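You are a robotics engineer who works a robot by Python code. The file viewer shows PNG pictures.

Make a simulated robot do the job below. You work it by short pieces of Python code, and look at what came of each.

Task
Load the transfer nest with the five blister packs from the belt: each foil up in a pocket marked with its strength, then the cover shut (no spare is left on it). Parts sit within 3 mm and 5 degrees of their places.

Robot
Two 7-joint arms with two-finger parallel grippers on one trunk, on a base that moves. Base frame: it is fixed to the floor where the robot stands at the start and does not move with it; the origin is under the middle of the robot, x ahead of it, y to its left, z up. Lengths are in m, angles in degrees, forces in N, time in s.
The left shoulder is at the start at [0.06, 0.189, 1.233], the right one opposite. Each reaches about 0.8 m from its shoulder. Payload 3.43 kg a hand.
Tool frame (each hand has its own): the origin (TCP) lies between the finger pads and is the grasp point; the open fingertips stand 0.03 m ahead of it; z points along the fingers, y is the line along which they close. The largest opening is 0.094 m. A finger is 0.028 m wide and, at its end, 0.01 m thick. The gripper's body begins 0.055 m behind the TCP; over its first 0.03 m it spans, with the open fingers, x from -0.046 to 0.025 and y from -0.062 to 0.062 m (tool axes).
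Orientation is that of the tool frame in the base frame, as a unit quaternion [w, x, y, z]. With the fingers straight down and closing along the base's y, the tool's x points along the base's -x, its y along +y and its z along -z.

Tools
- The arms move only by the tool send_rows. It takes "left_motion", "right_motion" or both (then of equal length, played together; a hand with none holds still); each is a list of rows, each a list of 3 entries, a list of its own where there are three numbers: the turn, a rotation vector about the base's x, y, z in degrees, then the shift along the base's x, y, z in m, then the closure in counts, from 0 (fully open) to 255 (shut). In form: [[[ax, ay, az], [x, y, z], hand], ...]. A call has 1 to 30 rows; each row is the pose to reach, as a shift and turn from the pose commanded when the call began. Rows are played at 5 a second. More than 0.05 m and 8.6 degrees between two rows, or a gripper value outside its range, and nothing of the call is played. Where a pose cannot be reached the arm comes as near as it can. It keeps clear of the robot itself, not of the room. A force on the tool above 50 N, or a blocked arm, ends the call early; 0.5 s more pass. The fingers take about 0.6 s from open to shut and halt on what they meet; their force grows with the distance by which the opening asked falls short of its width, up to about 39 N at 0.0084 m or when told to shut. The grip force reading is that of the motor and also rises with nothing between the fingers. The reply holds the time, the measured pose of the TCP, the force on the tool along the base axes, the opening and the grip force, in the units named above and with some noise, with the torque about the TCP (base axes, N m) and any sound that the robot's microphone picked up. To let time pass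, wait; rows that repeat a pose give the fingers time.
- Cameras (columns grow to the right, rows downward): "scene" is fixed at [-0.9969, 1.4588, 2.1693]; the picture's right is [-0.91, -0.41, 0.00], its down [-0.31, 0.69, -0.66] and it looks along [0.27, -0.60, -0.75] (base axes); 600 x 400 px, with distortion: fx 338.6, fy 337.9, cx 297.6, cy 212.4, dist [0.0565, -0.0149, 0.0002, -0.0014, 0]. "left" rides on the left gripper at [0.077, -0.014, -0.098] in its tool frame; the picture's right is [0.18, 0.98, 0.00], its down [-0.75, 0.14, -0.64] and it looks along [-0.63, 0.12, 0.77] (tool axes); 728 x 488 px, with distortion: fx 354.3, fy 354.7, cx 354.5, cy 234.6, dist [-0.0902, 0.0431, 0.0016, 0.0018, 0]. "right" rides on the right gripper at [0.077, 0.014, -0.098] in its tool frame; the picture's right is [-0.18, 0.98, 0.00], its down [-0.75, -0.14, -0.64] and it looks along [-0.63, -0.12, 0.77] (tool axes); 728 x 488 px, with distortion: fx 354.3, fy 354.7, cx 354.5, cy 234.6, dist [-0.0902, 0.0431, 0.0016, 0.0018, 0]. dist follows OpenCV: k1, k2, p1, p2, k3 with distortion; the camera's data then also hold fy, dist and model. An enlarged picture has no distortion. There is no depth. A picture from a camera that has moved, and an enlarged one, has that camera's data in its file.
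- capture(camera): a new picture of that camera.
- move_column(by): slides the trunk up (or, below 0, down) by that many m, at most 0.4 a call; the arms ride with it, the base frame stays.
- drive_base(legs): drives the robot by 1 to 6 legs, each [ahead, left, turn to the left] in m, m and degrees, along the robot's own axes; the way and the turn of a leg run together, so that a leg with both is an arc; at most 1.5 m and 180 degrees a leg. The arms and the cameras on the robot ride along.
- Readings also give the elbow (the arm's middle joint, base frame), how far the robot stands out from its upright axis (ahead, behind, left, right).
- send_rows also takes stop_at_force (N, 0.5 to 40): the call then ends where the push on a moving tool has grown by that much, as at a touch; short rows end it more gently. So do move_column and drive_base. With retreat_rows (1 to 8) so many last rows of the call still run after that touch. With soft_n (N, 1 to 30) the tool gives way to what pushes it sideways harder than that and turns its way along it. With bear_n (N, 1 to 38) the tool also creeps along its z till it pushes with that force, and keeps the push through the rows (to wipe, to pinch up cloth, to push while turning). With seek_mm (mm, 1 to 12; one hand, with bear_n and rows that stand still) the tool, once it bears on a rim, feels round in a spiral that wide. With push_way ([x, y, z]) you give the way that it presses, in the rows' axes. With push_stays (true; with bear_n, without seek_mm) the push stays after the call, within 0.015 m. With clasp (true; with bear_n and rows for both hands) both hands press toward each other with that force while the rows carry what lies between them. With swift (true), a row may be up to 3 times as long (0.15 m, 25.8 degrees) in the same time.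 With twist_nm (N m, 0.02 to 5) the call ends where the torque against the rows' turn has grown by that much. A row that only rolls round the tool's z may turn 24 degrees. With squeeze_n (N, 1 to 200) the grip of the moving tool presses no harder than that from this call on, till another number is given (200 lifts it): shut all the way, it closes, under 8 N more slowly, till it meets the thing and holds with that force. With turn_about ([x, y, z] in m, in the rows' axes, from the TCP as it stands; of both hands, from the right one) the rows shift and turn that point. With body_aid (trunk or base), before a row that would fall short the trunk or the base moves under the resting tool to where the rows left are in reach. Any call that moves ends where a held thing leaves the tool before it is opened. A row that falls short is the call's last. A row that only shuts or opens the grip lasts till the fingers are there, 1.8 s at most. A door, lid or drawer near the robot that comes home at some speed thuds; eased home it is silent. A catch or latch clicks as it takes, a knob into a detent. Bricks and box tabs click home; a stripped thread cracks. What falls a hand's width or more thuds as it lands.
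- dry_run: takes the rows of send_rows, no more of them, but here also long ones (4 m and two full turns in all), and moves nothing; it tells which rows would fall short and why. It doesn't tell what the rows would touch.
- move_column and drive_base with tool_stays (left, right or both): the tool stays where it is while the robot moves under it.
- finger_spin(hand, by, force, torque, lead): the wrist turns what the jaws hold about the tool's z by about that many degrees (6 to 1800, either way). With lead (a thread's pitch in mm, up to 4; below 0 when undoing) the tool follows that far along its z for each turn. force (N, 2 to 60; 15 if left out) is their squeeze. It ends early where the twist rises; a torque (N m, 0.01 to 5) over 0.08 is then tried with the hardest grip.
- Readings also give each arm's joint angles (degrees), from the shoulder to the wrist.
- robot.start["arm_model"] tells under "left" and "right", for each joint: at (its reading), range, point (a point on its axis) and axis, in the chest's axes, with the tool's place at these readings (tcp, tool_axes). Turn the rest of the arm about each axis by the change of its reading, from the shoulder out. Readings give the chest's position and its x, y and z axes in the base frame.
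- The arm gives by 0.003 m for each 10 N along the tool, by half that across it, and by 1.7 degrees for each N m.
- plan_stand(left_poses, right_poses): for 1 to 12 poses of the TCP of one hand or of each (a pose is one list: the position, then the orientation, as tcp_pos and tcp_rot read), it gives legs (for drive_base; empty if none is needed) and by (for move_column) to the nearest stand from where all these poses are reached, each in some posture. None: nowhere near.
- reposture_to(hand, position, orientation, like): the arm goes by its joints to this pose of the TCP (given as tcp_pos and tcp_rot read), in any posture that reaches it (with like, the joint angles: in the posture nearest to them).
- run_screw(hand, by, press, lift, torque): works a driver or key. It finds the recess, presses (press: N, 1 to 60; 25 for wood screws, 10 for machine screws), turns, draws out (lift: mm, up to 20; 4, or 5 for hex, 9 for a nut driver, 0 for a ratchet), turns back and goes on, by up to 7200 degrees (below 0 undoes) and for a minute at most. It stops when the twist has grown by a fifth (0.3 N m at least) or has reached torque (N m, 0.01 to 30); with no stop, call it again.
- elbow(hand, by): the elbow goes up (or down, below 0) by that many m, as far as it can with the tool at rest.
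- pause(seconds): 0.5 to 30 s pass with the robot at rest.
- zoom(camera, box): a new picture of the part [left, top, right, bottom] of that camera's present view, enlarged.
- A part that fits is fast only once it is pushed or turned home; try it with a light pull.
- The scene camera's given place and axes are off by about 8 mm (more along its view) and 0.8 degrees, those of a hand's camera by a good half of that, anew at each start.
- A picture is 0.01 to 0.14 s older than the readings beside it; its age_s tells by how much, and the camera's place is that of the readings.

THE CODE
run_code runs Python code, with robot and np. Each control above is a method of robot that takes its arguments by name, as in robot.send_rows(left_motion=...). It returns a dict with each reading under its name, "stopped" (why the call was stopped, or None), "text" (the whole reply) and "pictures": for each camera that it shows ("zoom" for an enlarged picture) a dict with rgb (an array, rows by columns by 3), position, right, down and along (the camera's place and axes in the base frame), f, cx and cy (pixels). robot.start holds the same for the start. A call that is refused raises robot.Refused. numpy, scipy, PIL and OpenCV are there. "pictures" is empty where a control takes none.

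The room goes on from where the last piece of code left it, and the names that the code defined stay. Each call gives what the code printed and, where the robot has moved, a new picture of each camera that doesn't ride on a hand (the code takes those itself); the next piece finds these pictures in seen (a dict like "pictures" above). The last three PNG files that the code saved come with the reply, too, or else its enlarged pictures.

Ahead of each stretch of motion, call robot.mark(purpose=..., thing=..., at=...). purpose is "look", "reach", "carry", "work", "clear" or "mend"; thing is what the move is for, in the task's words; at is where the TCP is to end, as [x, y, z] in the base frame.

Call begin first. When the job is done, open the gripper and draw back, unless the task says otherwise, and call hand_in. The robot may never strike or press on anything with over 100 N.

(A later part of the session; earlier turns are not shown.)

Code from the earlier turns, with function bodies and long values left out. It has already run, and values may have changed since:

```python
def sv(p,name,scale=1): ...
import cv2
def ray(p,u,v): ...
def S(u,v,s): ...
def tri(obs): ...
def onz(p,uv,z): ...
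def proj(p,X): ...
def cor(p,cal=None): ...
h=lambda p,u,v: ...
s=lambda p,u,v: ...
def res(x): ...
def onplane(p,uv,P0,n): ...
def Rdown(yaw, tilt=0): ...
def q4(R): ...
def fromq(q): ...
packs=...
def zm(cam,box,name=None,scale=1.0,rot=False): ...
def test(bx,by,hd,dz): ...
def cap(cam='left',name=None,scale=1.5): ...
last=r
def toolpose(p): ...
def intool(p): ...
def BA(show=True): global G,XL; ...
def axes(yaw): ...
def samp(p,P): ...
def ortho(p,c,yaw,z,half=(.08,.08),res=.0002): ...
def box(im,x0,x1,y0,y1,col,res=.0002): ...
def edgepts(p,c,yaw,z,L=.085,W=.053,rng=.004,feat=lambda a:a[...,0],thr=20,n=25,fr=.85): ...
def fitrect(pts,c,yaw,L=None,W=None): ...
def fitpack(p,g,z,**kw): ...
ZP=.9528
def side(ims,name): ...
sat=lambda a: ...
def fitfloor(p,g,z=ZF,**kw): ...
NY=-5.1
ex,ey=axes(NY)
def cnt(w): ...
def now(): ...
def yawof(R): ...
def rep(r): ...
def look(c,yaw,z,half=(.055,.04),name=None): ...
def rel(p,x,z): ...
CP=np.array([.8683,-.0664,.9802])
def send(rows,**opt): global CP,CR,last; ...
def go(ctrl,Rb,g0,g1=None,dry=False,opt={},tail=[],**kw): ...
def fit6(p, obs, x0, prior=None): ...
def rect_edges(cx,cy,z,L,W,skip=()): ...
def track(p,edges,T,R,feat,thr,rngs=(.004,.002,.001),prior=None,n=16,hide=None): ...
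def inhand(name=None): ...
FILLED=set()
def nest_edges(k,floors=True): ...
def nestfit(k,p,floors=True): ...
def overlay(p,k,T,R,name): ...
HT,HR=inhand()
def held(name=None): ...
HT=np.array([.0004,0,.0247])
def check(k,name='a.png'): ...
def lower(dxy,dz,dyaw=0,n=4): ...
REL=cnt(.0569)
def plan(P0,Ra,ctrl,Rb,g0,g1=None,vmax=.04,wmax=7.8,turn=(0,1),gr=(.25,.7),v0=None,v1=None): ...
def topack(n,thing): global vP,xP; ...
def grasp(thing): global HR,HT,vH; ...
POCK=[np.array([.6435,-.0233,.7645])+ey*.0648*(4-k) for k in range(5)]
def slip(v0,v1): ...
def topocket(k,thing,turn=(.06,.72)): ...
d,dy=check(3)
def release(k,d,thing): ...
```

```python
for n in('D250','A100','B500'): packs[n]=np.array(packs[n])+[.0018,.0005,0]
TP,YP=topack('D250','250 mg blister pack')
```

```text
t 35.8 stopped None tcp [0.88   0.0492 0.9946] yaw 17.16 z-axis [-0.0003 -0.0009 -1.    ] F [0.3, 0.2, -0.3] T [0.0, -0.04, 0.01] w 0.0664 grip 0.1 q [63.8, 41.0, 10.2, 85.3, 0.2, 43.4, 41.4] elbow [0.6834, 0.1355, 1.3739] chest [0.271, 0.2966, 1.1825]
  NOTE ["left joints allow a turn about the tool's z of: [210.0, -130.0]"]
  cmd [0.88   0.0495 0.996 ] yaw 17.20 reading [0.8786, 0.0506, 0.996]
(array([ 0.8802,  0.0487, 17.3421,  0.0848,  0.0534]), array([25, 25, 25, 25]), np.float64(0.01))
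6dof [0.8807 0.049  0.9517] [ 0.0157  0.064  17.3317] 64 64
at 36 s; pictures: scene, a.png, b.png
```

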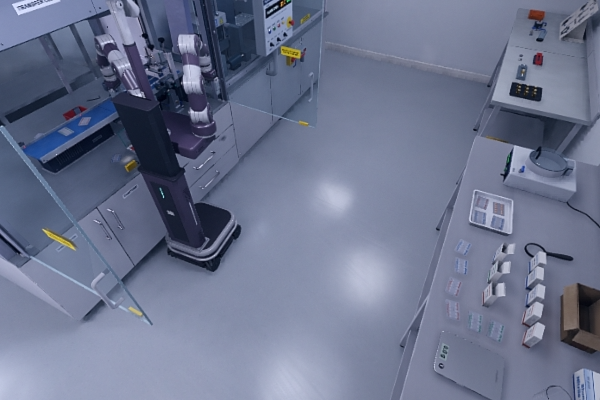

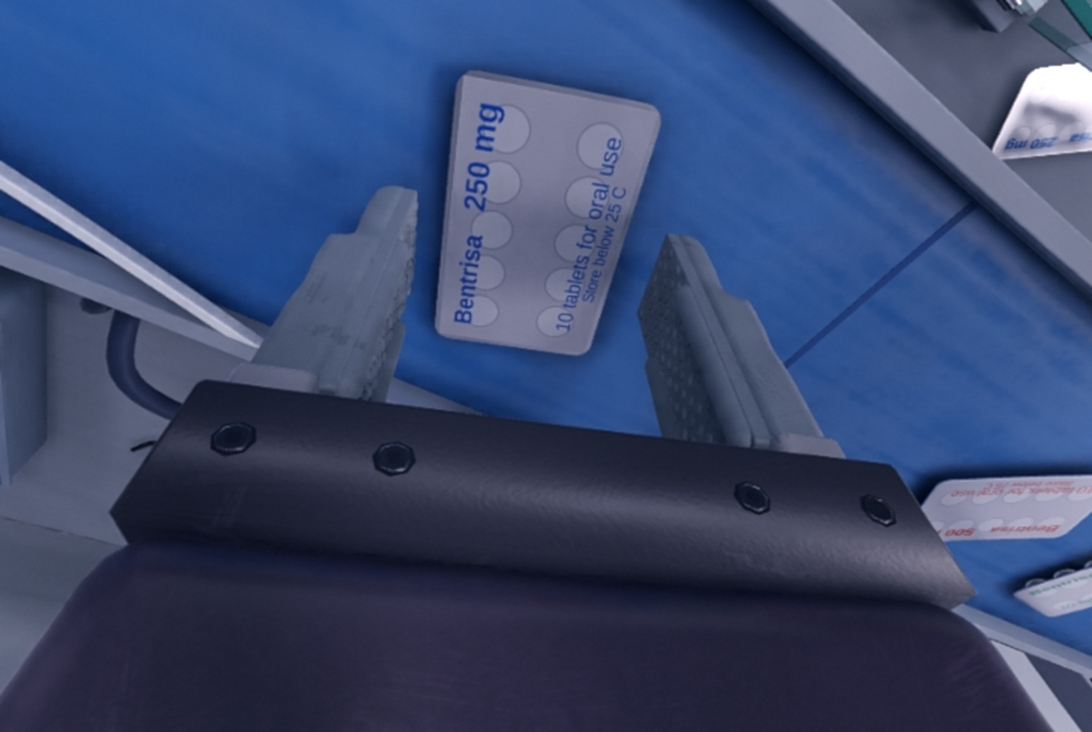

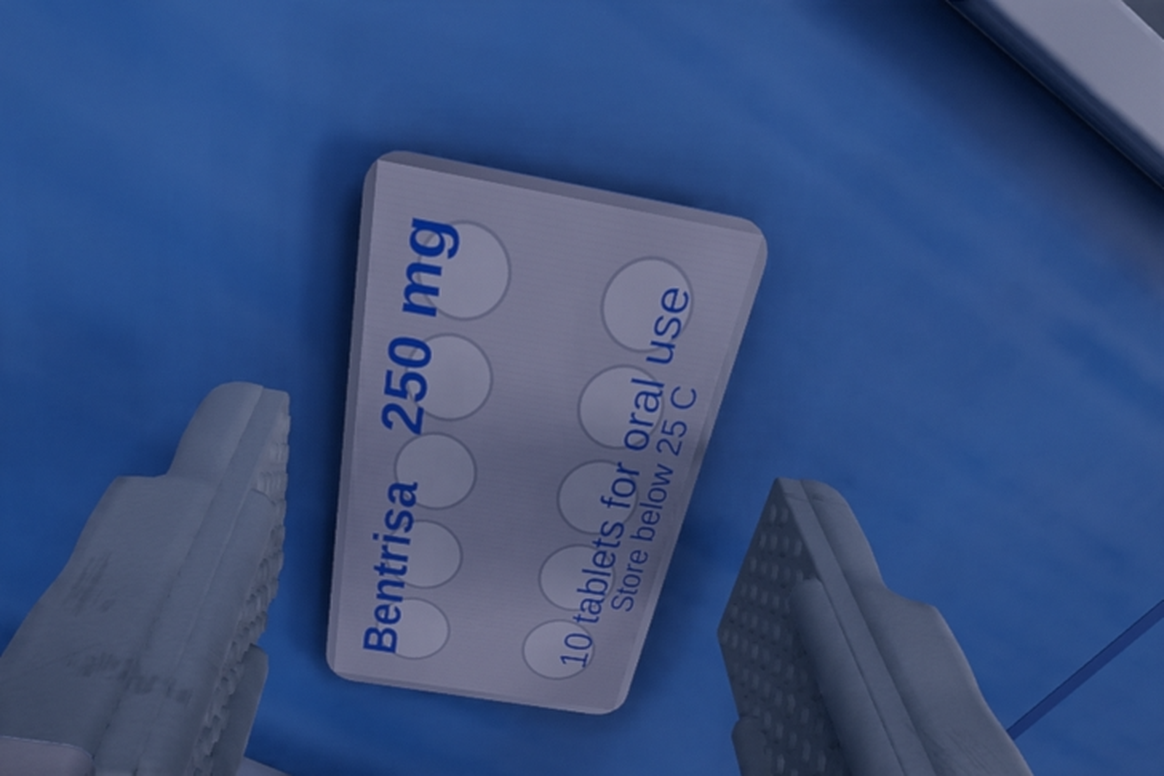

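```python
grasp('250 mg blister pack')
def ok(): assert .052<last['left_width']<.055 and last['left_finger_force']>6 and abs(HT[0])<.002 and abs(HT[2]-.025)<.002 and np.abs(HR.as_rotvec(degrees=True)).max()<2
ok();sv(vH,'b.png')
d,dy=topocket(2,'250 mg blister pack')
```

```text
t 37.9 stopped None tcp [0.8794 0.049  0.9773] yaw 17.22 z-axis [ 0.0033  0.0036 -1.    ] F [0.1, 0.0, -0.4] T [0.02, -0.02, 0.01] w 0.0534 grip 7.6 q [63.7, 42.8, 11.1, 84.8, -0.4, 41.2, 42.0] elbow [0.6924, 0.1369, 1.3652] chest [0.2709, 0.2966, 1.1825]
  NOTE ["left joints allow a turn about the tool's z of: [210.0, -130.0]"]
  cmd [0.8807 0.0491 0.9782] yaw 17.34 reading [0.88, 0.0519, 0.9788]
in hand [-0.0002  0.      0.0243] [ 1.5569 -0.1457  0.0315] 57 58
t 41.8 stopped None tcp [0.6554 0.1066 0.8065] yaw -5.18 z-axis [ 0.0018  0.0018 -1.    ] F [-0.6, 1.0, -0.2] T [-0.01, -0.03, 0.0] w 0.0534 grip 7.6 q [53.8, 45.4, 36.2, 113.6, 0.5, -15.3, 28.7] elbow [0.6872, 0.088, 1.2843] chest [0.2686, 0.2952, 1.1828]
  NOTE ["left joints allow a turn about the tool's z of: [200.0, -140.0]"]
  cmd [0.6561 0.1057 0.8065] yaw -5.15 reading [0.6563, 0.1067, 0.8076]
print shift mm (x,y,cc) [(0.0, 0.0, 1.0), (0.0, 0.0, 0.99)]
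pocket [0.6553 0.1059 0.7645] [0.6553 0.1058 0.7643] 142 142 pocket-pack mm [ -0.21  -0.77 -17.66] dyaw 0.22 meas-cmd [-0.7  1.  -0. ]
at 42 s; pictures: scene, b.png, a.png
```

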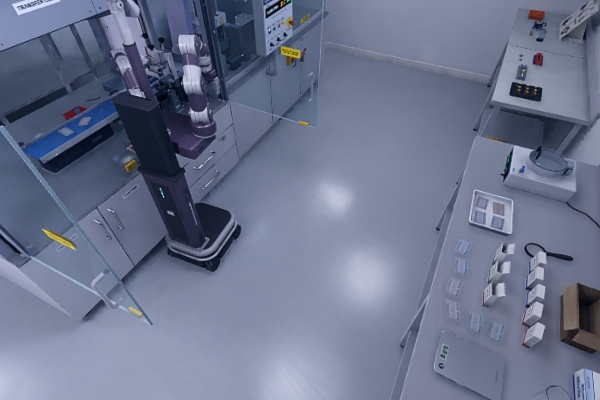

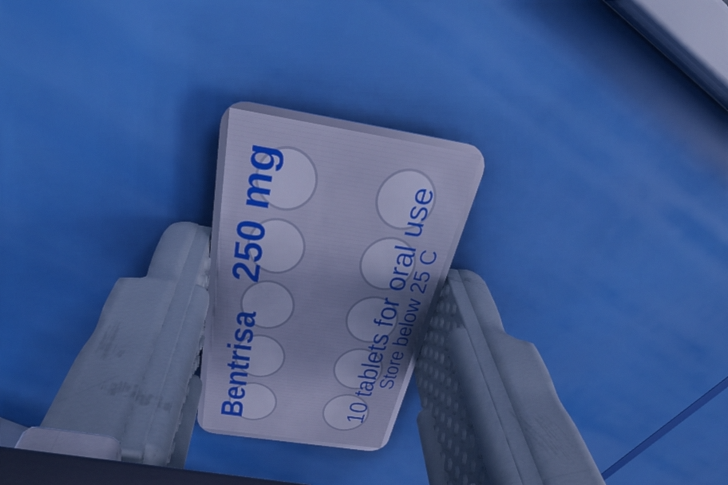

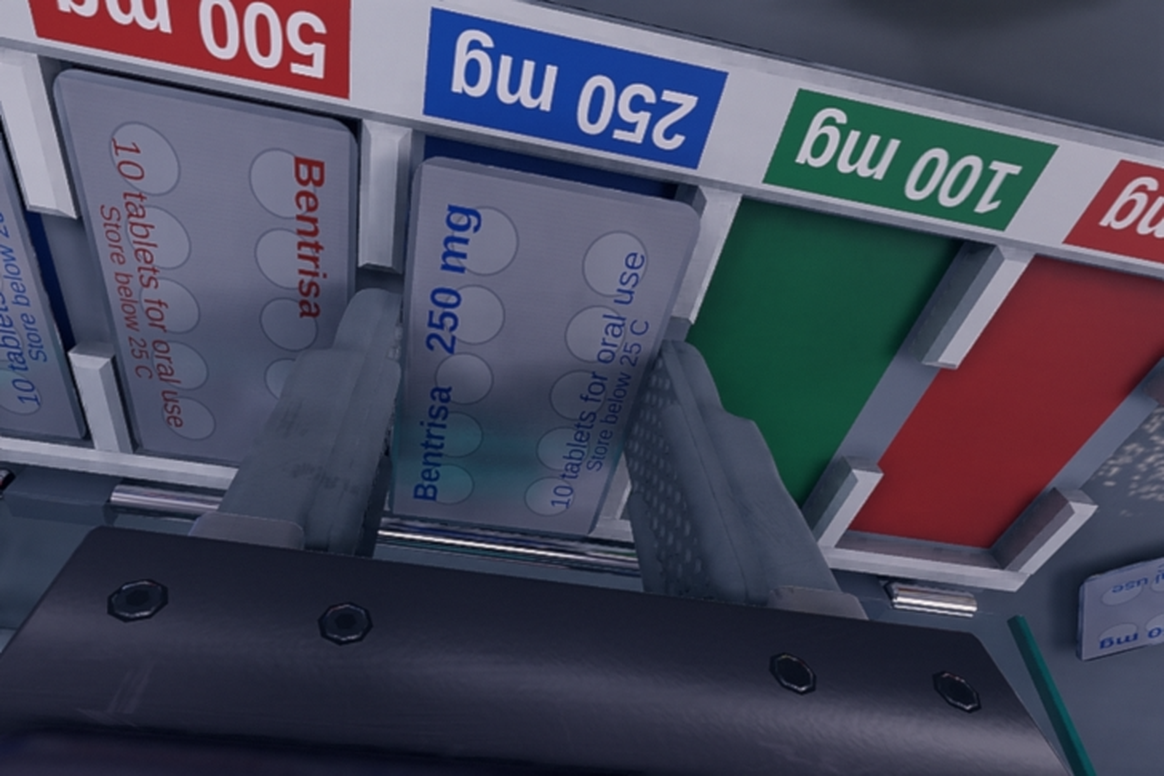

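```python
def seat(k,d,dy,thing):
    lower([d@ex+.0003,d@ey+.00025],d[2]+.0068,dy*.5)
    d,dy=check(k);slip(vH,held())
    assert not last['stopped'] and abs(d@ex)<.0016 and abs(d@ey)<.0013 and d[2]>-.0086
    release(k,d,thing)
seat(2,d,dy,'250 mg blister pack')
```

```text
t 43.1 stopped None tcp [0.6555 0.1049 0.795 ] yaw -5.24 z-axis [ 0.0038  0.0013 -1.    ] F [-0.2, -0.1, -0.3] T [-0.02, 0.01, -0.01] w 0.0534 grip 7.6 q [53.6, 47.4, 36.6, 111.7, 0.5, -15.9, 28.9] elbow [0.6866, 0.0836, 1.2725] chest [0.2687, 0.2952, 1.1828]
  NOTE ["left joints allow a turn about the tool's z of: [200.0, -140.0]"]
  cmd [0.6561 0.1052 0.7956] yaw -5.04 reading [0.6562, 0.1078, 0.7968]
pocket [0.6557 0.1054 0.7637] [0.6557 0.1053 0.7637] 133 133 pocket-pack mm [-0.1   0.46 -6.97] dyaw 0.21 meas-cmd [-0.7 -0.3 -0.6]
print shift mm (x,y,cc) [(0.0, 0.0, 1.0), (0.0, 0.0, 0.99)]
t 43.7 stopped None tcp [0.6568 0.1052 0.795 ] yaw -5.27 z-axis [ 0.0011  0.0031 -1.    ] F [0.0, -0.1, 0.9] T [0.0, 0.02, 0.0] w 0.0563 grip 0.1 q [53.7, 47.5, 36.6, 111.7, 0.4, -15.8, 28.8] elbow [0.6876, 0.0855, 1.2736] chest [0.2686, 0.2952, 1.1828]
  NOTE ["left joints allow a turn about the tool's z of: [200.0, -140.0]"]
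  cmd [0.6561 0.1054 0.7954] yaw -5.04 reading [0.6566, 0.1082, 0.7968]
pocket [0.6567 0.1053 0.7639] [0.6566 0.1052 0.7638] 134 134 pocket-pack mm [-0.4   0.09 -6.77] dyaw 0.21 meas-cmd [ 0.7 -0.2 -0.4]
print shift mm (x,y,cc) [(-0.6, 0.3, 0.9), (-1.0, 0.3, 0.74)]
at 44 s; pictures: scene, a.png, b.png
```

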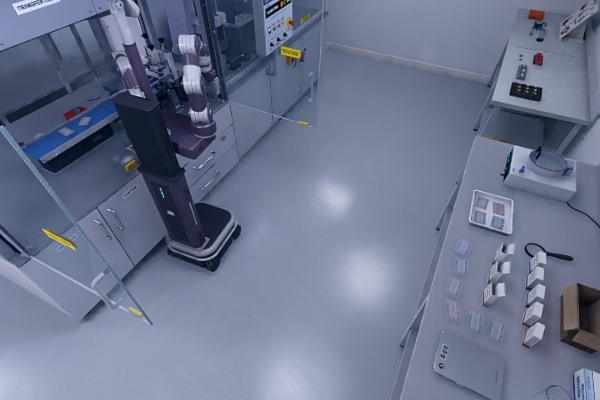

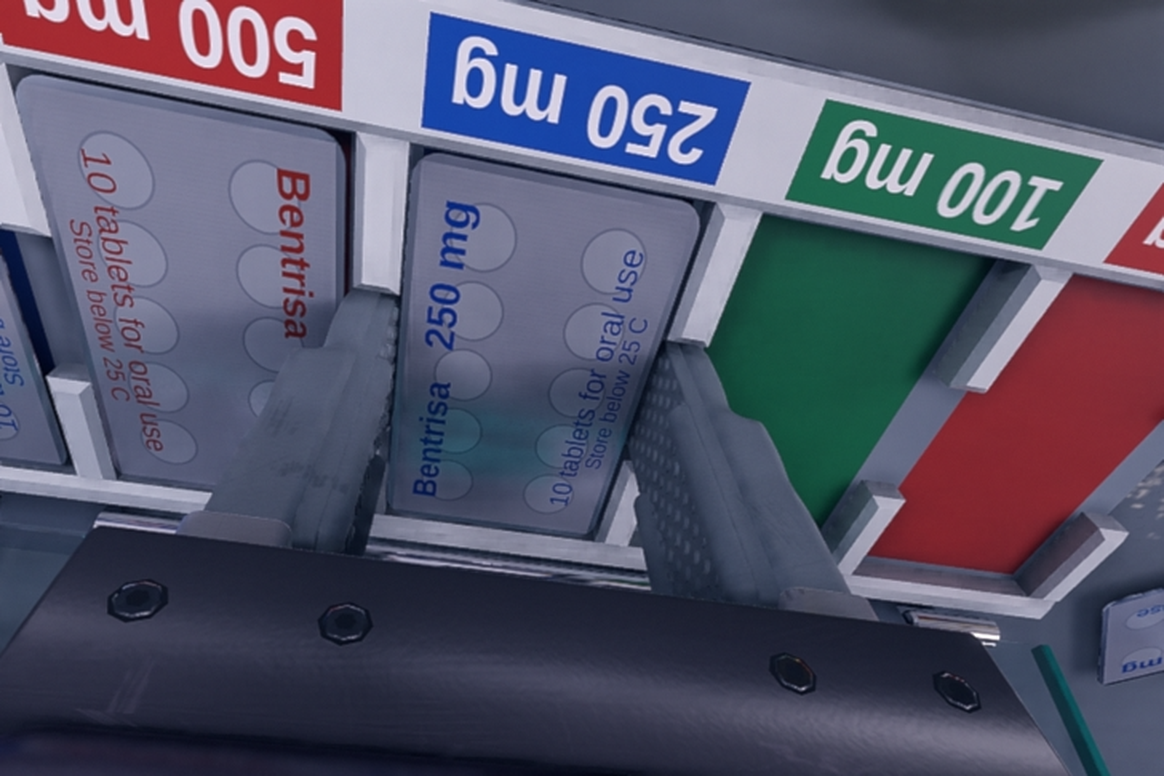

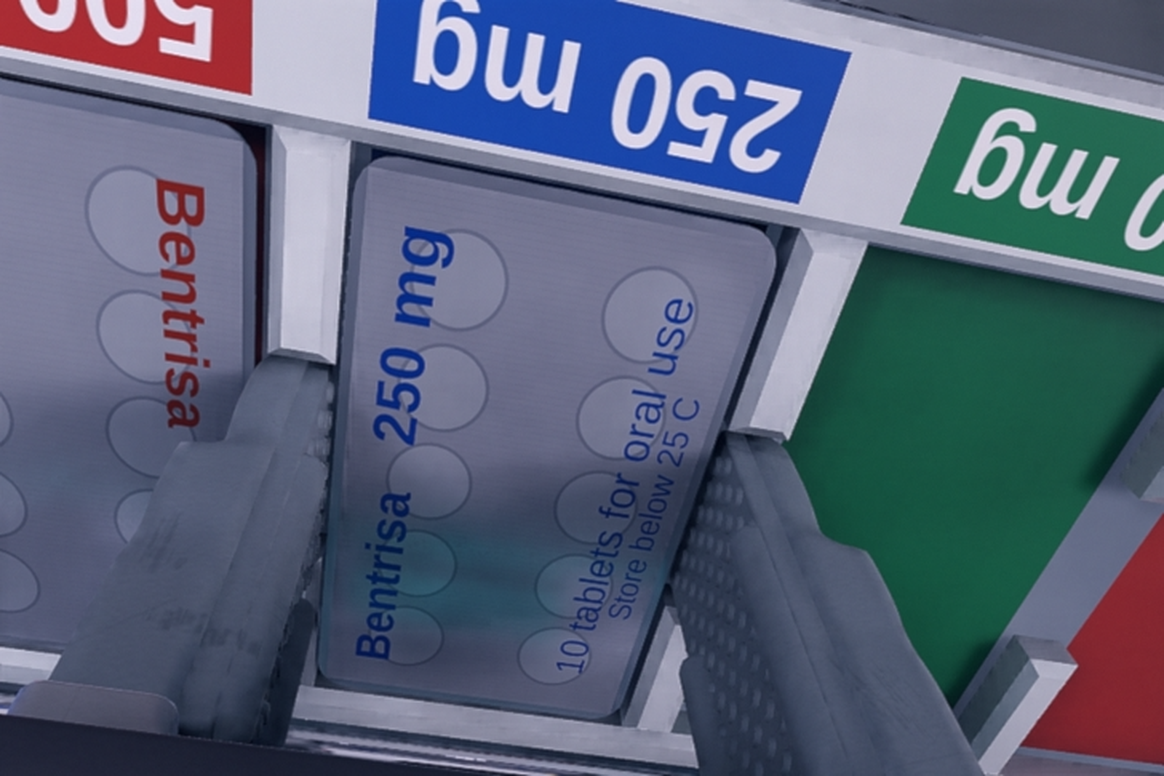

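```python
TP,YP=topack('A100','100 mg blister pack')
zm('scene',[45,85,125,138],'c.png',1.6);
```

```text
t 49.0 stopped None tcp [0.9155 0.4476 0.9955] yaw -8.56 z-axis [-0.0037 -0.0022 -1.    ] F [-0.1, -0.1, 0.1] T [0.01, 0.01, -0.03] w 0.0664 grip 0.2 q [112.4, 50.7, 3.2, 75.9, 0.1, 50.5, -32.9] elbow [0.7028, 0.3525, 1.3482] chest [0.2706, 0.2965, 1.1823]
  NOTE ["left joints allow a turn about the tool's z of: [140.0, -200.0]"]
  cmd [0.9159 0.4456 0.996 ] yaw -8.78 reading [0.9175, 0.4477, 0.9965]
(array([ 0.9146,  0.4486, -8.7575,  0.0852,  0.0537]), array([25, 25, 25, 25]), np.float64(0.03))
6dof [0.9147 0.4487 0.9526] [ 0.0154  0.0924 -8.7558] 64 64
at 49 s; pictures: scene, a.png, b.png, c.png
```

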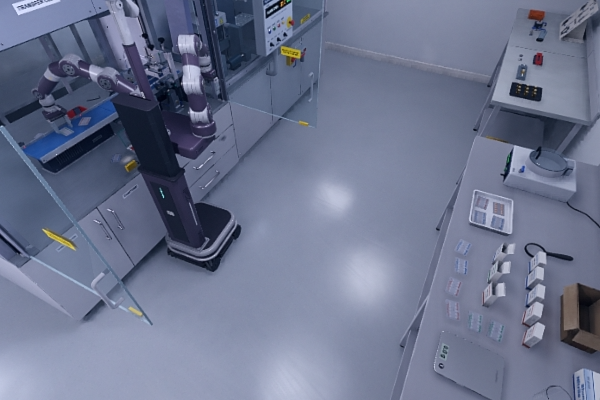

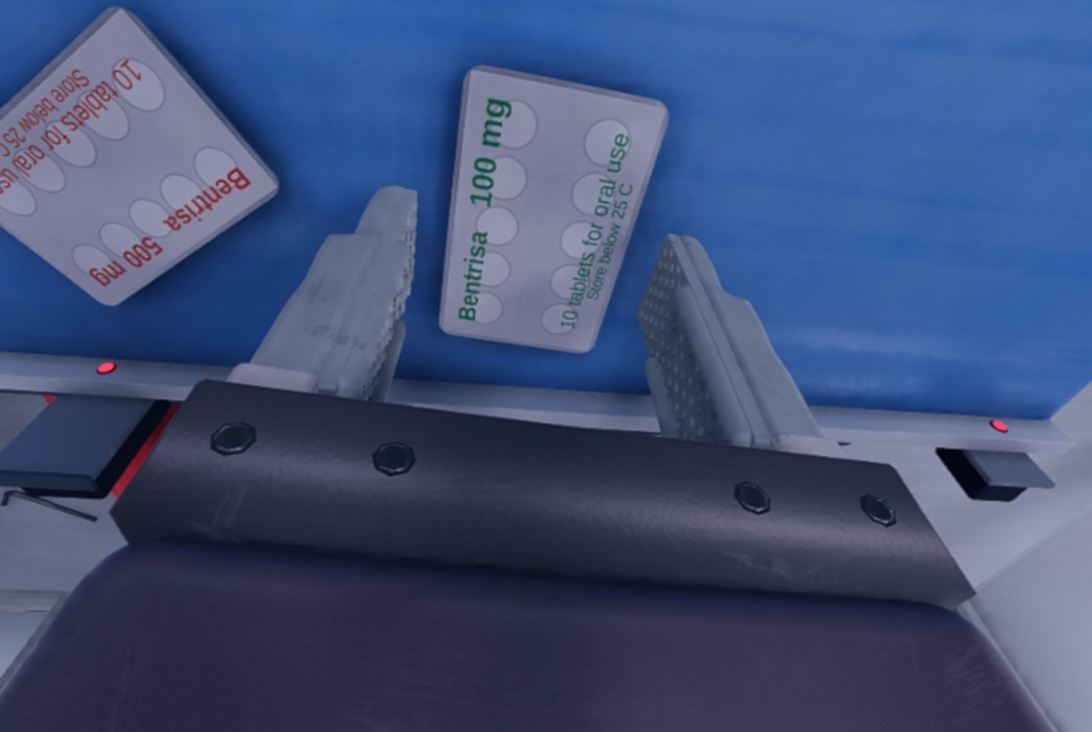

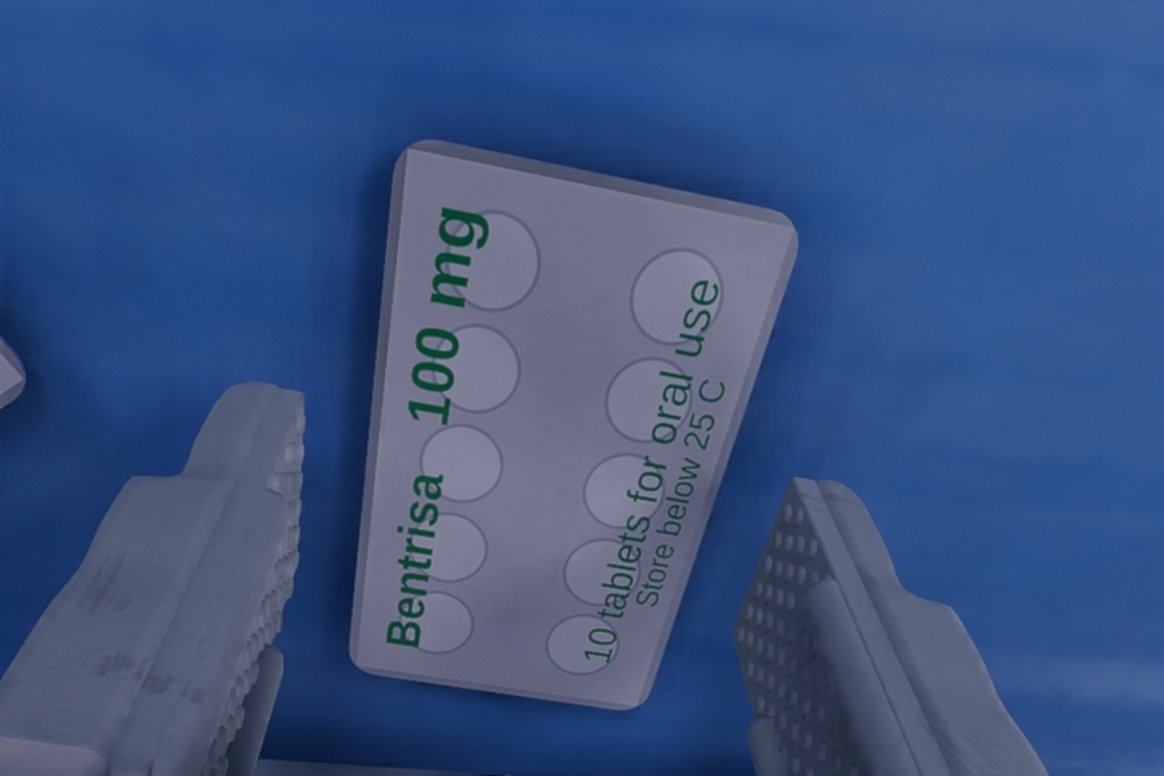

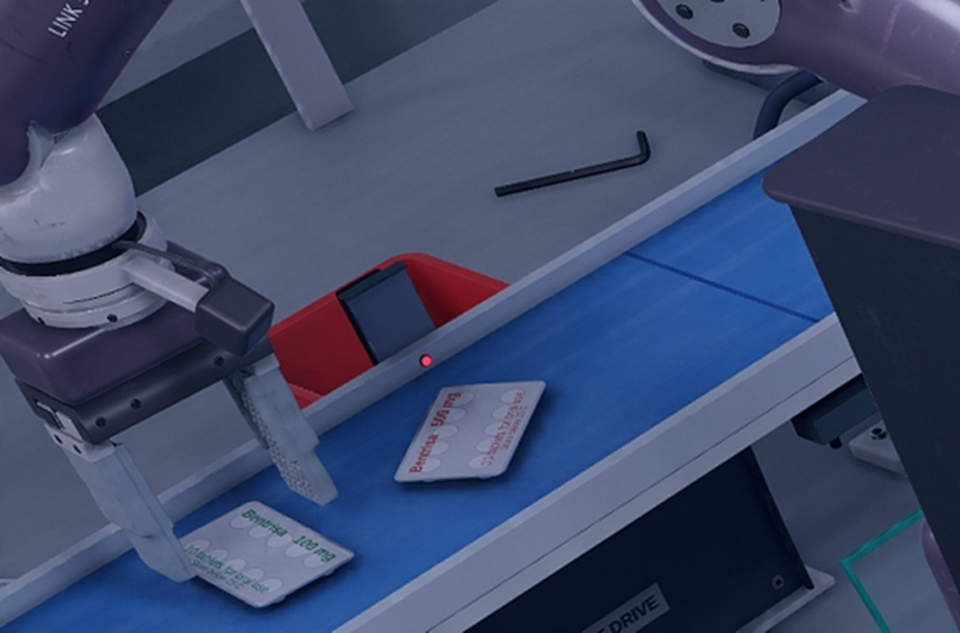

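```python
vB=look(packs['B500'],packs['B500'][2],ZP);print('B',fitpack(vB,packs['B500'],ZP))
grasp('100 mg blister pack')
ok();sv(vH,'b.png')
d,dy=topocket(1,'100 mg blister pack')
```

```text
B (array([  0.901 ,   0.3255, -59.0023,   0.0854,   0.0536]), array([22, 21, 25, 19]), np.float64(0.01))
t 51.2 stopped None tcp [0.9144 0.4475 0.9776] yaw -8.65 z-axis [-0.0025 -0.0021 -1.    ] F [0.2, -1.0, 1.3] T [0.03, 0.01, 0.0] w 0.0534 grip 8.6 q [112.7, 51.9, 4.2, 76.0, 0.1, 48.0, -33.1] elbow [0.7117, 0.3573, 1.3414] chest [0.2707, 0.2965, 1.1823]
  NOTE ["left joints allow a turn about the tool's z of: [140.0, -200.0]"]
  cmd [0.9149 0.4479 0.9782] yaw -8.76 reading [0.9145, 0.4488, 0.9782]
in hand [-0.0015 -0.      0.0248] [-0.9217 -0.0146  0.0826] 53 56
t 56.2 stopped None tcp [0.6635 0.1695 0.8072] yaw -5.22 z-axis [-0.0014  0.0019 -1.    ] F [-0.5, 0.1, -0.5] T [-0.01, 0.0, 0.0] w 0.0532 grip 8.3 q [69.0, 36.7, 49.8, 109.2, 0.1, -15.6, 13.8] elbow [0.6979, 0.1577, 1.2851] chest [0.2685, 0.2962, 1.1805]
  NOTE ["left joints allow a turn about the tool's z of: [180.0, -150.0]"]
  cmd [0.6611 0.1703 0.8065] yaw -5.15 reading [0.6628, 0.1719, 0.8078]
print shift mm (x,y,cc) [(0.0, 0.0, 0.99), (0.0, 0.0, 0.98)]
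pocket [0.6626 0.1701 0.7645] [0.6626 0.1701 0.7644] 122 122 pocket-pack mm [ -2.34   0.53 -17.92] dyaw 0.32 meas-cmd [ 2.4 -0.8  0.7]
at 56 s; pictures: scene, b.png, a.png
```

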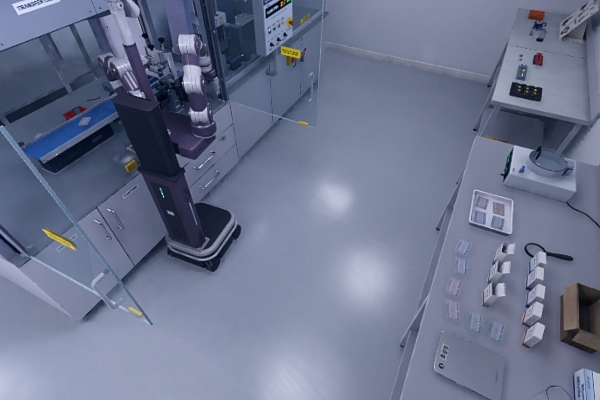

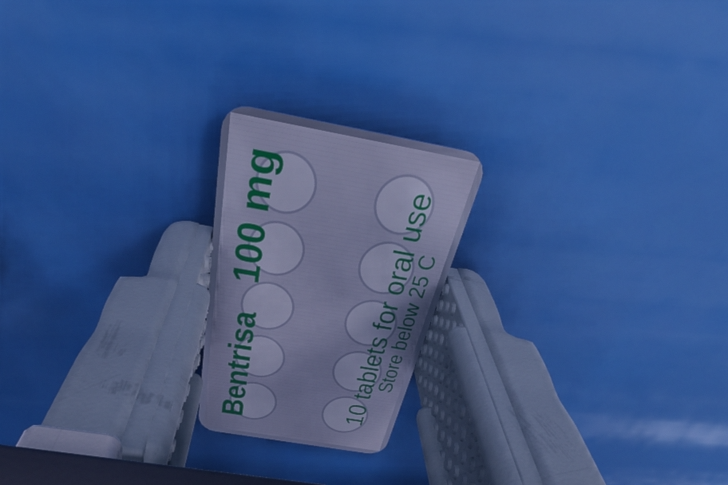

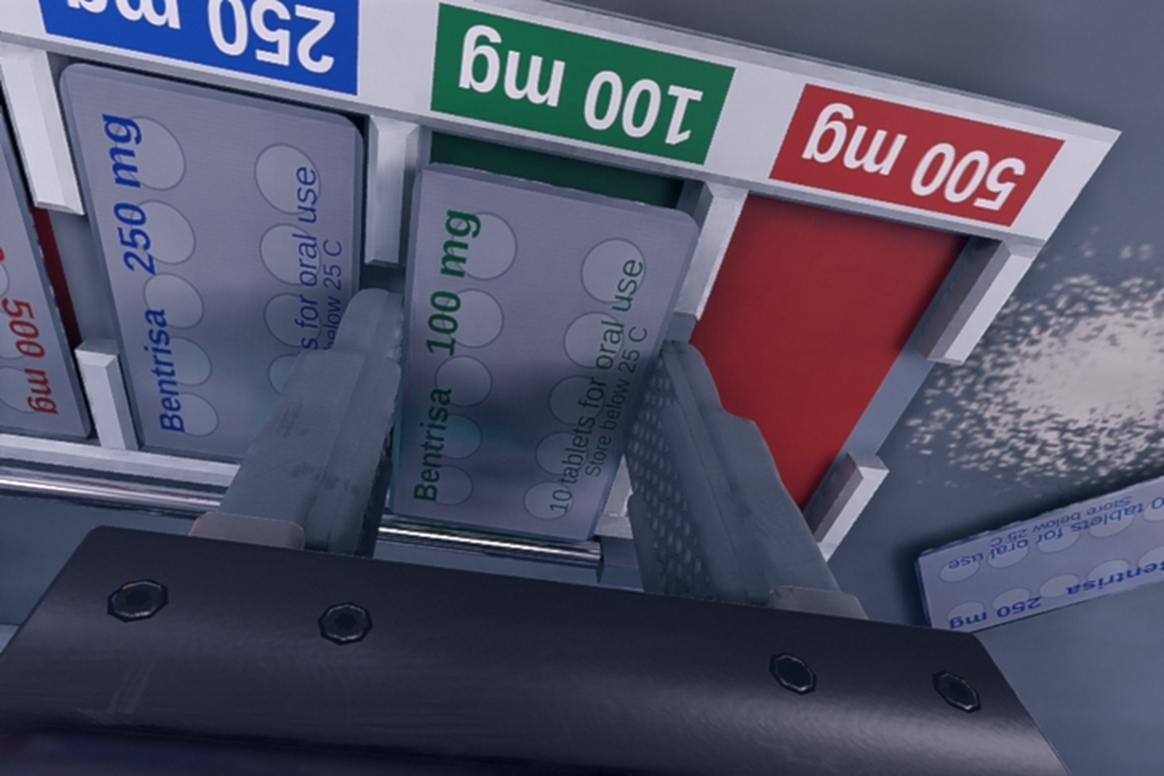

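```python
lower([-.0013,.0006],-.0109,.15)
d,dy=check(1);slip(vH,held('b.png'))
assert not last['stopped'] and abs(d@ex)<.0014 and abs(d@ey)<.0013 and d[2]>-.0086
release(1,d+ex*.0004,'100 mg blister pack')
```

```text
t 58.1 stopped stopped in row 4 (left hand): the force on the tool changed by as much as was asked; the commanded pose now lies on the row's line, as far along as the tool got tcp [0.66   0.1701 0.7957] yaw -5.36 z-axis [-0.0037  0.0002 -1.    ] F [0.1, 0.5, -0.4] T [-0.01, -0.01, 0.0] w 0.0532 grip 8.2 q [68.9, 38.9, 50.6, 107.4, 0.1, -16.9, 13.9] elbow [0.7009, 0.1593, 1.2709] chest [0.2685, 0.2962, 1.1805]
  NOTE ["left joints allow a turn about the tool's z of: [180.0, -150.0]", "stopped in row 4 (left hand): the force on the tool changed by as much as was asked; the commanded pose now lies on the row's line, as far along as the tool got"]
  cmd [0.66   0.1701 0.7957] yaw -5.36 reading [0.6609, 0.1719, 0.7959]
pocket [0.6616 0.1701 0.7645] [0.6616 0.1701 0.7644] 121 121 pocket-pack mm [ 0.2   0.09 -6.45] dyaw 0.33 meas-cmd [0. 0. 0.]
print shift mm (x,y,cc) [(0.1, 0.0, 0.99), (0.1, 0.0, 0.98)]
Traceback (most recent call last):
  File "code41", line 3, in <module>
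    assert not last['stopped'] and abs(d@ex)<.0014 and abs(d@ey)<.0013 and d[2]>-.0086
           ^^^^^^^^^^^^^^^^^^^^^^^^^^^^^^^^^^^^^^^^^^^^^^^^^^^^^^^^^^^^^^^^^^^^^^^^^^^
AssertionError
at 58 s; pictures: scene, a.png, b.png
```

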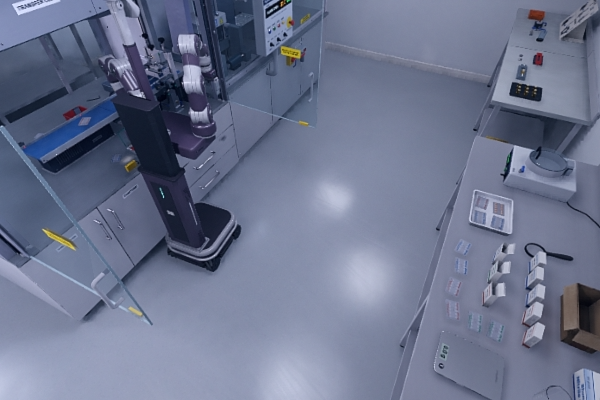

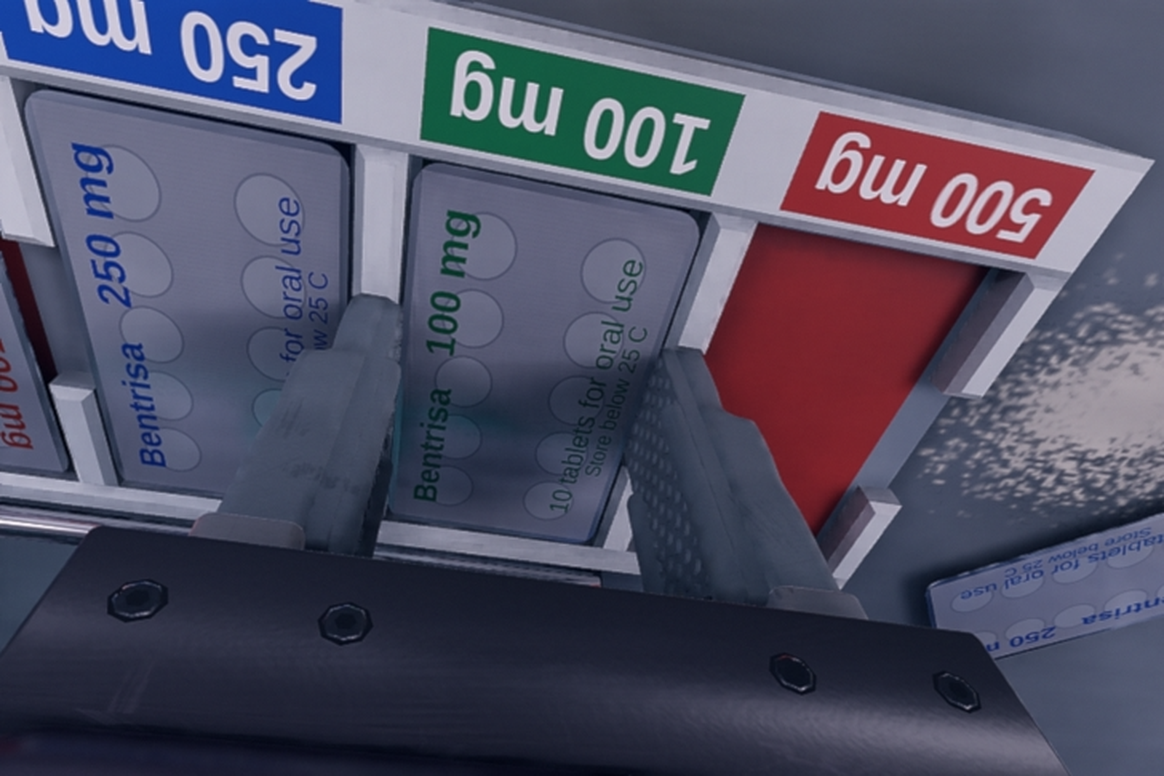

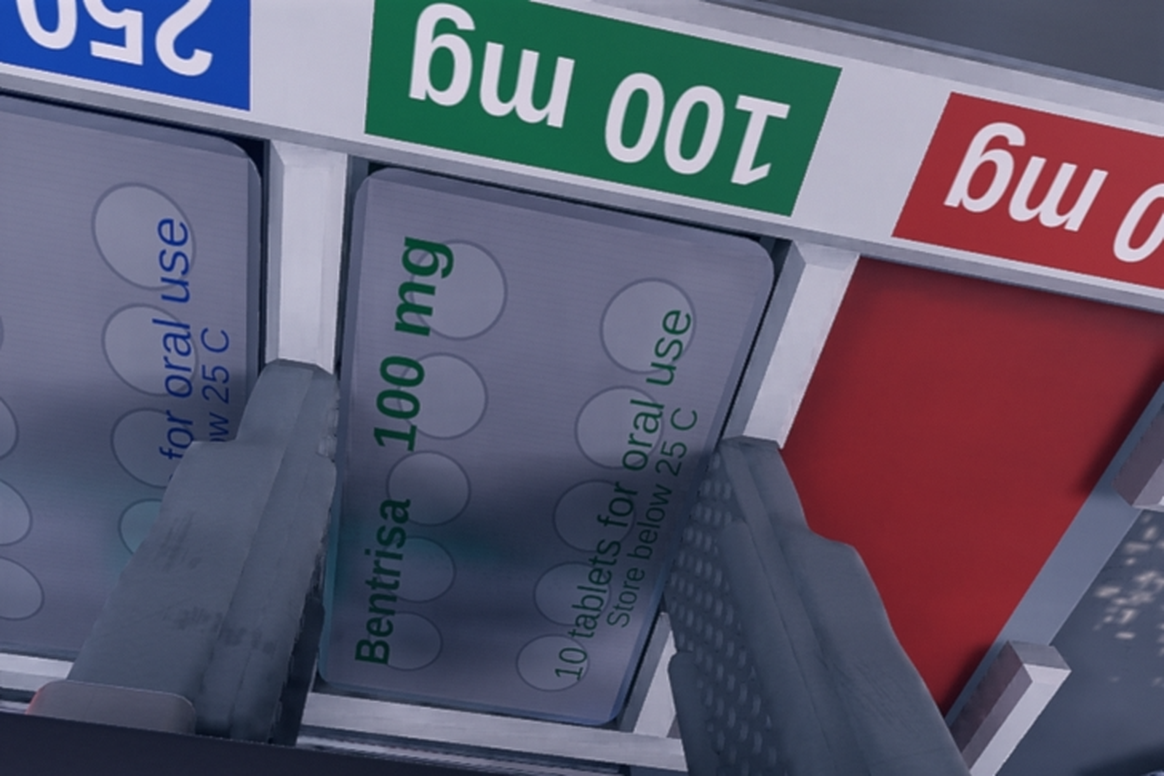

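```python
CP=np.array([.6599,.1710,.7957]);CR=Rdown(-5.0)
robot.mark(purpose='clear',thing='100 mg blister pack',at=list(CP+ex*.0005))
send([[[0,0,0],(ex*.0005).tolist(),REL]]);check(1,'c.png');slip(vH,held());FILLED.add(1)
assert last['left_width']>.0555
packs['B500']=np.array([.8995,.3245,-59.0])
TP,YP=topack('B500','500 mg blister pack')
```

```text
t 58.7 stopped None tcp [0.6603 0.1711 0.7954] yaw -4.82 z-axis [-0.0027  0.0017 -1.    ] F [0.4, -0.2, 0.1] T [0.01, 0.03, -0.01] w 0.0563 grip 0.0 q [69.1, 38.9, 50.6, 107.4, 0.1, -16.7, 14.2] elbow [0.7011, 0.1568, 1.2736] chest [0.2685, 0.2962, 1.1805]
  NOTE ["left joints allow a turn about the tool's z of: [180.0, -150.0]"]
  cmd [0.6604 0.171  0.7957] yaw -5.00 reading [0.6609, 0.172, 0.7973]
pocket [0.6614 0.1706 0.764 ] [0.6614 0.1705 0.7639] 120 120 pocket-pack mm [-0.26 -0.51 -6.62] dyaw -0.17 meas-cmd [-0.1  0.2 -0.3]
print shift mm (x,y,cc) [(-0.6, 0.3, 0.96), (-0.7, 0.6, 0.91)]
t 62.8 stopped None tcp [0.9016 0.3271 0.9968] yaw -58.96 z-axis [-0.0012 -0.003  -1.    ] F [-0.8, -0.1, 0.0] T [0.0, 0.02, -0.01] w 0.0664 grip 0.0 q [99.1, 37.0, 14.6, 85.8, 0.1, 42.7, -69.9] elbow [0.6925, 0.2922, 1.3789] chest [0.2705, 0.297, 1.1806]
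  NOTE ["left joints allow a turn about the tool's z of: [100.0, -240.0]"]
  cmd [0.9015 0.3245 0.996 ] yaw -59.00 reading [0.9019, 0.327, 0.9974]
(array([  0.9021,   0.3247, -59.0555,   0.0855,   0.0538]), array([25, 23, 25, 25]), np.float64(0.01))
6dof [0.9021 0.3247 0.9529] [  0.0064   0.0547 -59.0711] 64 64
at 63 s; pictures: scene, c.png, a.png, b.png
```

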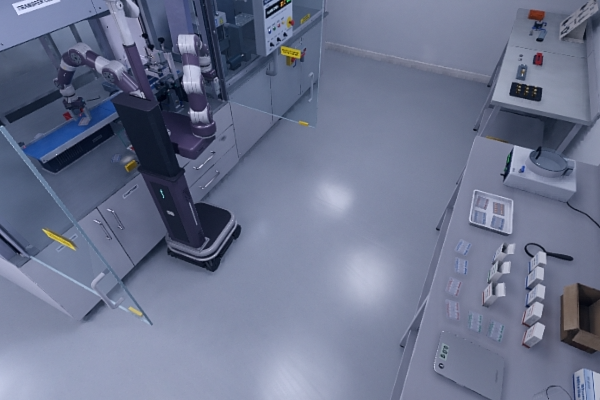

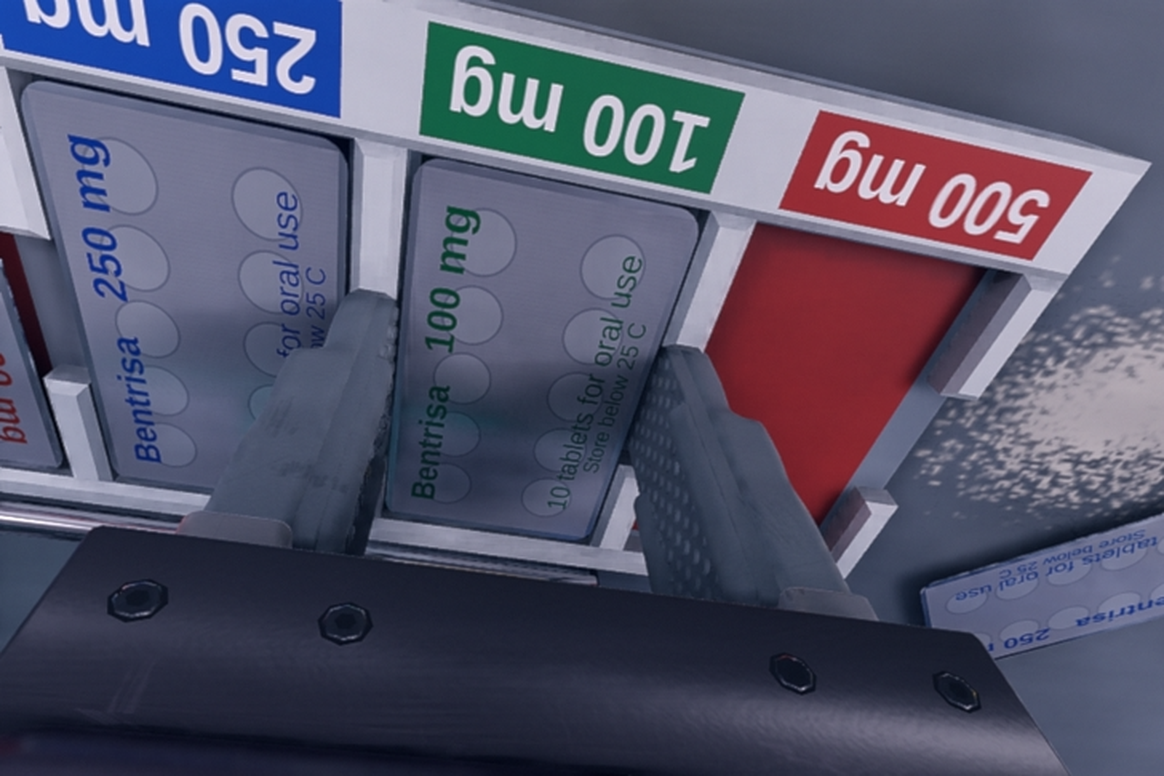

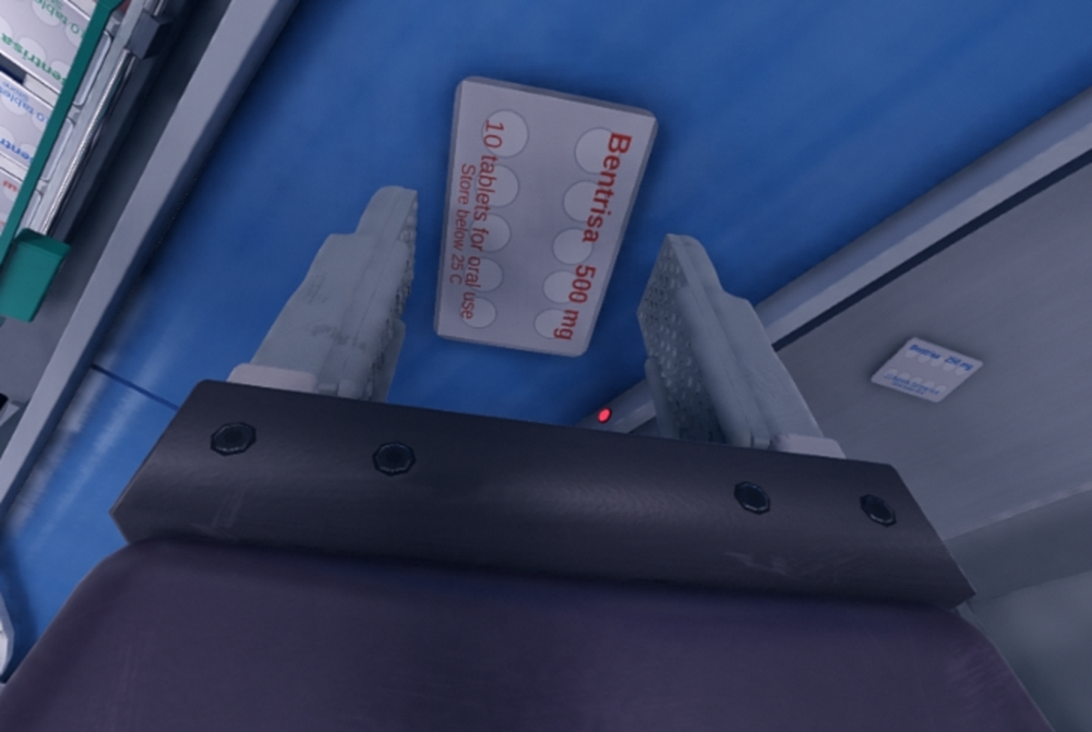

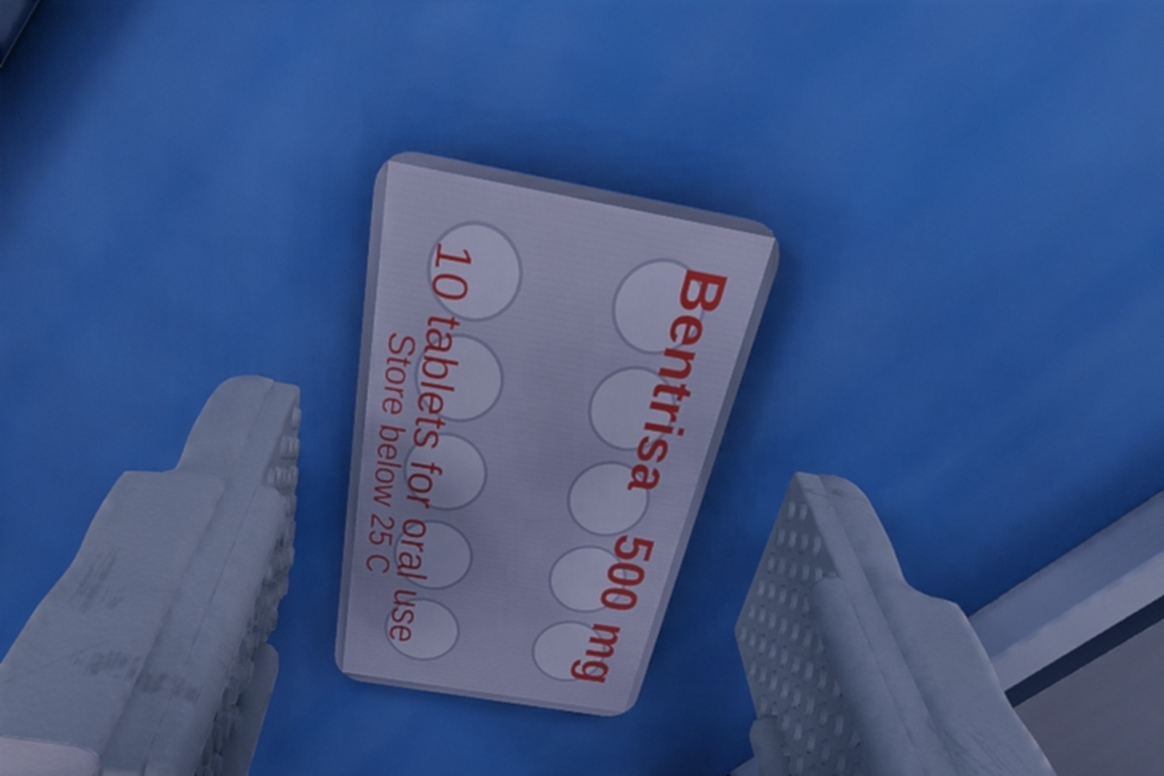

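```python
vC=zm('left',[0,120,110,230],'c.png',1.6)
grasp('500 mg blister pack')
ok();sv(vH,'b.png')
d,dy=topocket(0,'500 mg blister pack')
```

```text
t 65.0 stopped None tcp [0.9025 0.325  0.9777] yaw -58.94 z-axis [-0.0054 -0.0046 -1.    ] F [0.2, 0.5, 1.2] T [0.01, 0.03, 0.02] w 0.0536 grip 7.8 q [99.0, 39.1, 15.5, 85.0, 0.1, 40.7, -69.8] elbow [0.7012, 0.2887, 1.3692] chest [0.2705, 0.297, 1.1806]
  NOTE ["left joints allow a turn about the tool's z of: [100.0, -240.0]"]
  cmd [0.902  0.3237 0.9778] yaw -59.06 reading [0.9026, 0.3256, 0.9786]
in hand [-0.0009 -0.      0.0248] [ 0.9109  0.1559 -0.0255] 53 54
t 69.1 stopped None tcp [0.6672 0.2356 0.8044] yaw -5.45 z-axis [-0.0006 -0.0029 -1.    ] F [-0.2, -1.2, 0.6] T [-0.01, 0.01, -0.02] w 0.0536 grip 7.6 q [86.7, 36.3, 51.4, 109.3, -0.4, -16.9, -3.6] elbow [0.712, 0.233, 1.2793] chest [0.27, 0.2967, 1.1807]
  NOTE ["left joints allow a turn about the tool's z of: [330.0, -170.0]"]
  cmd [0.6672 0.2348 0.8065] yaw -5.15 reading [0.6677, 0.2371, 0.8069]
print shift mm (x,y,cc) [(0.0, -0.1, 0.98), (0.0, 0.0, 0.97)]
pocket [0.6676 0.2357 0.7633] [0.6676 0.2357 0.7633] 66 66 pocket-pack mm [ -0.44   0.23 -16.41] dyaw 0.39 meas-cmd [-0.   0.8 -2.1]
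at 69 s; pictures: scene, c.png, b.png, a.png
```

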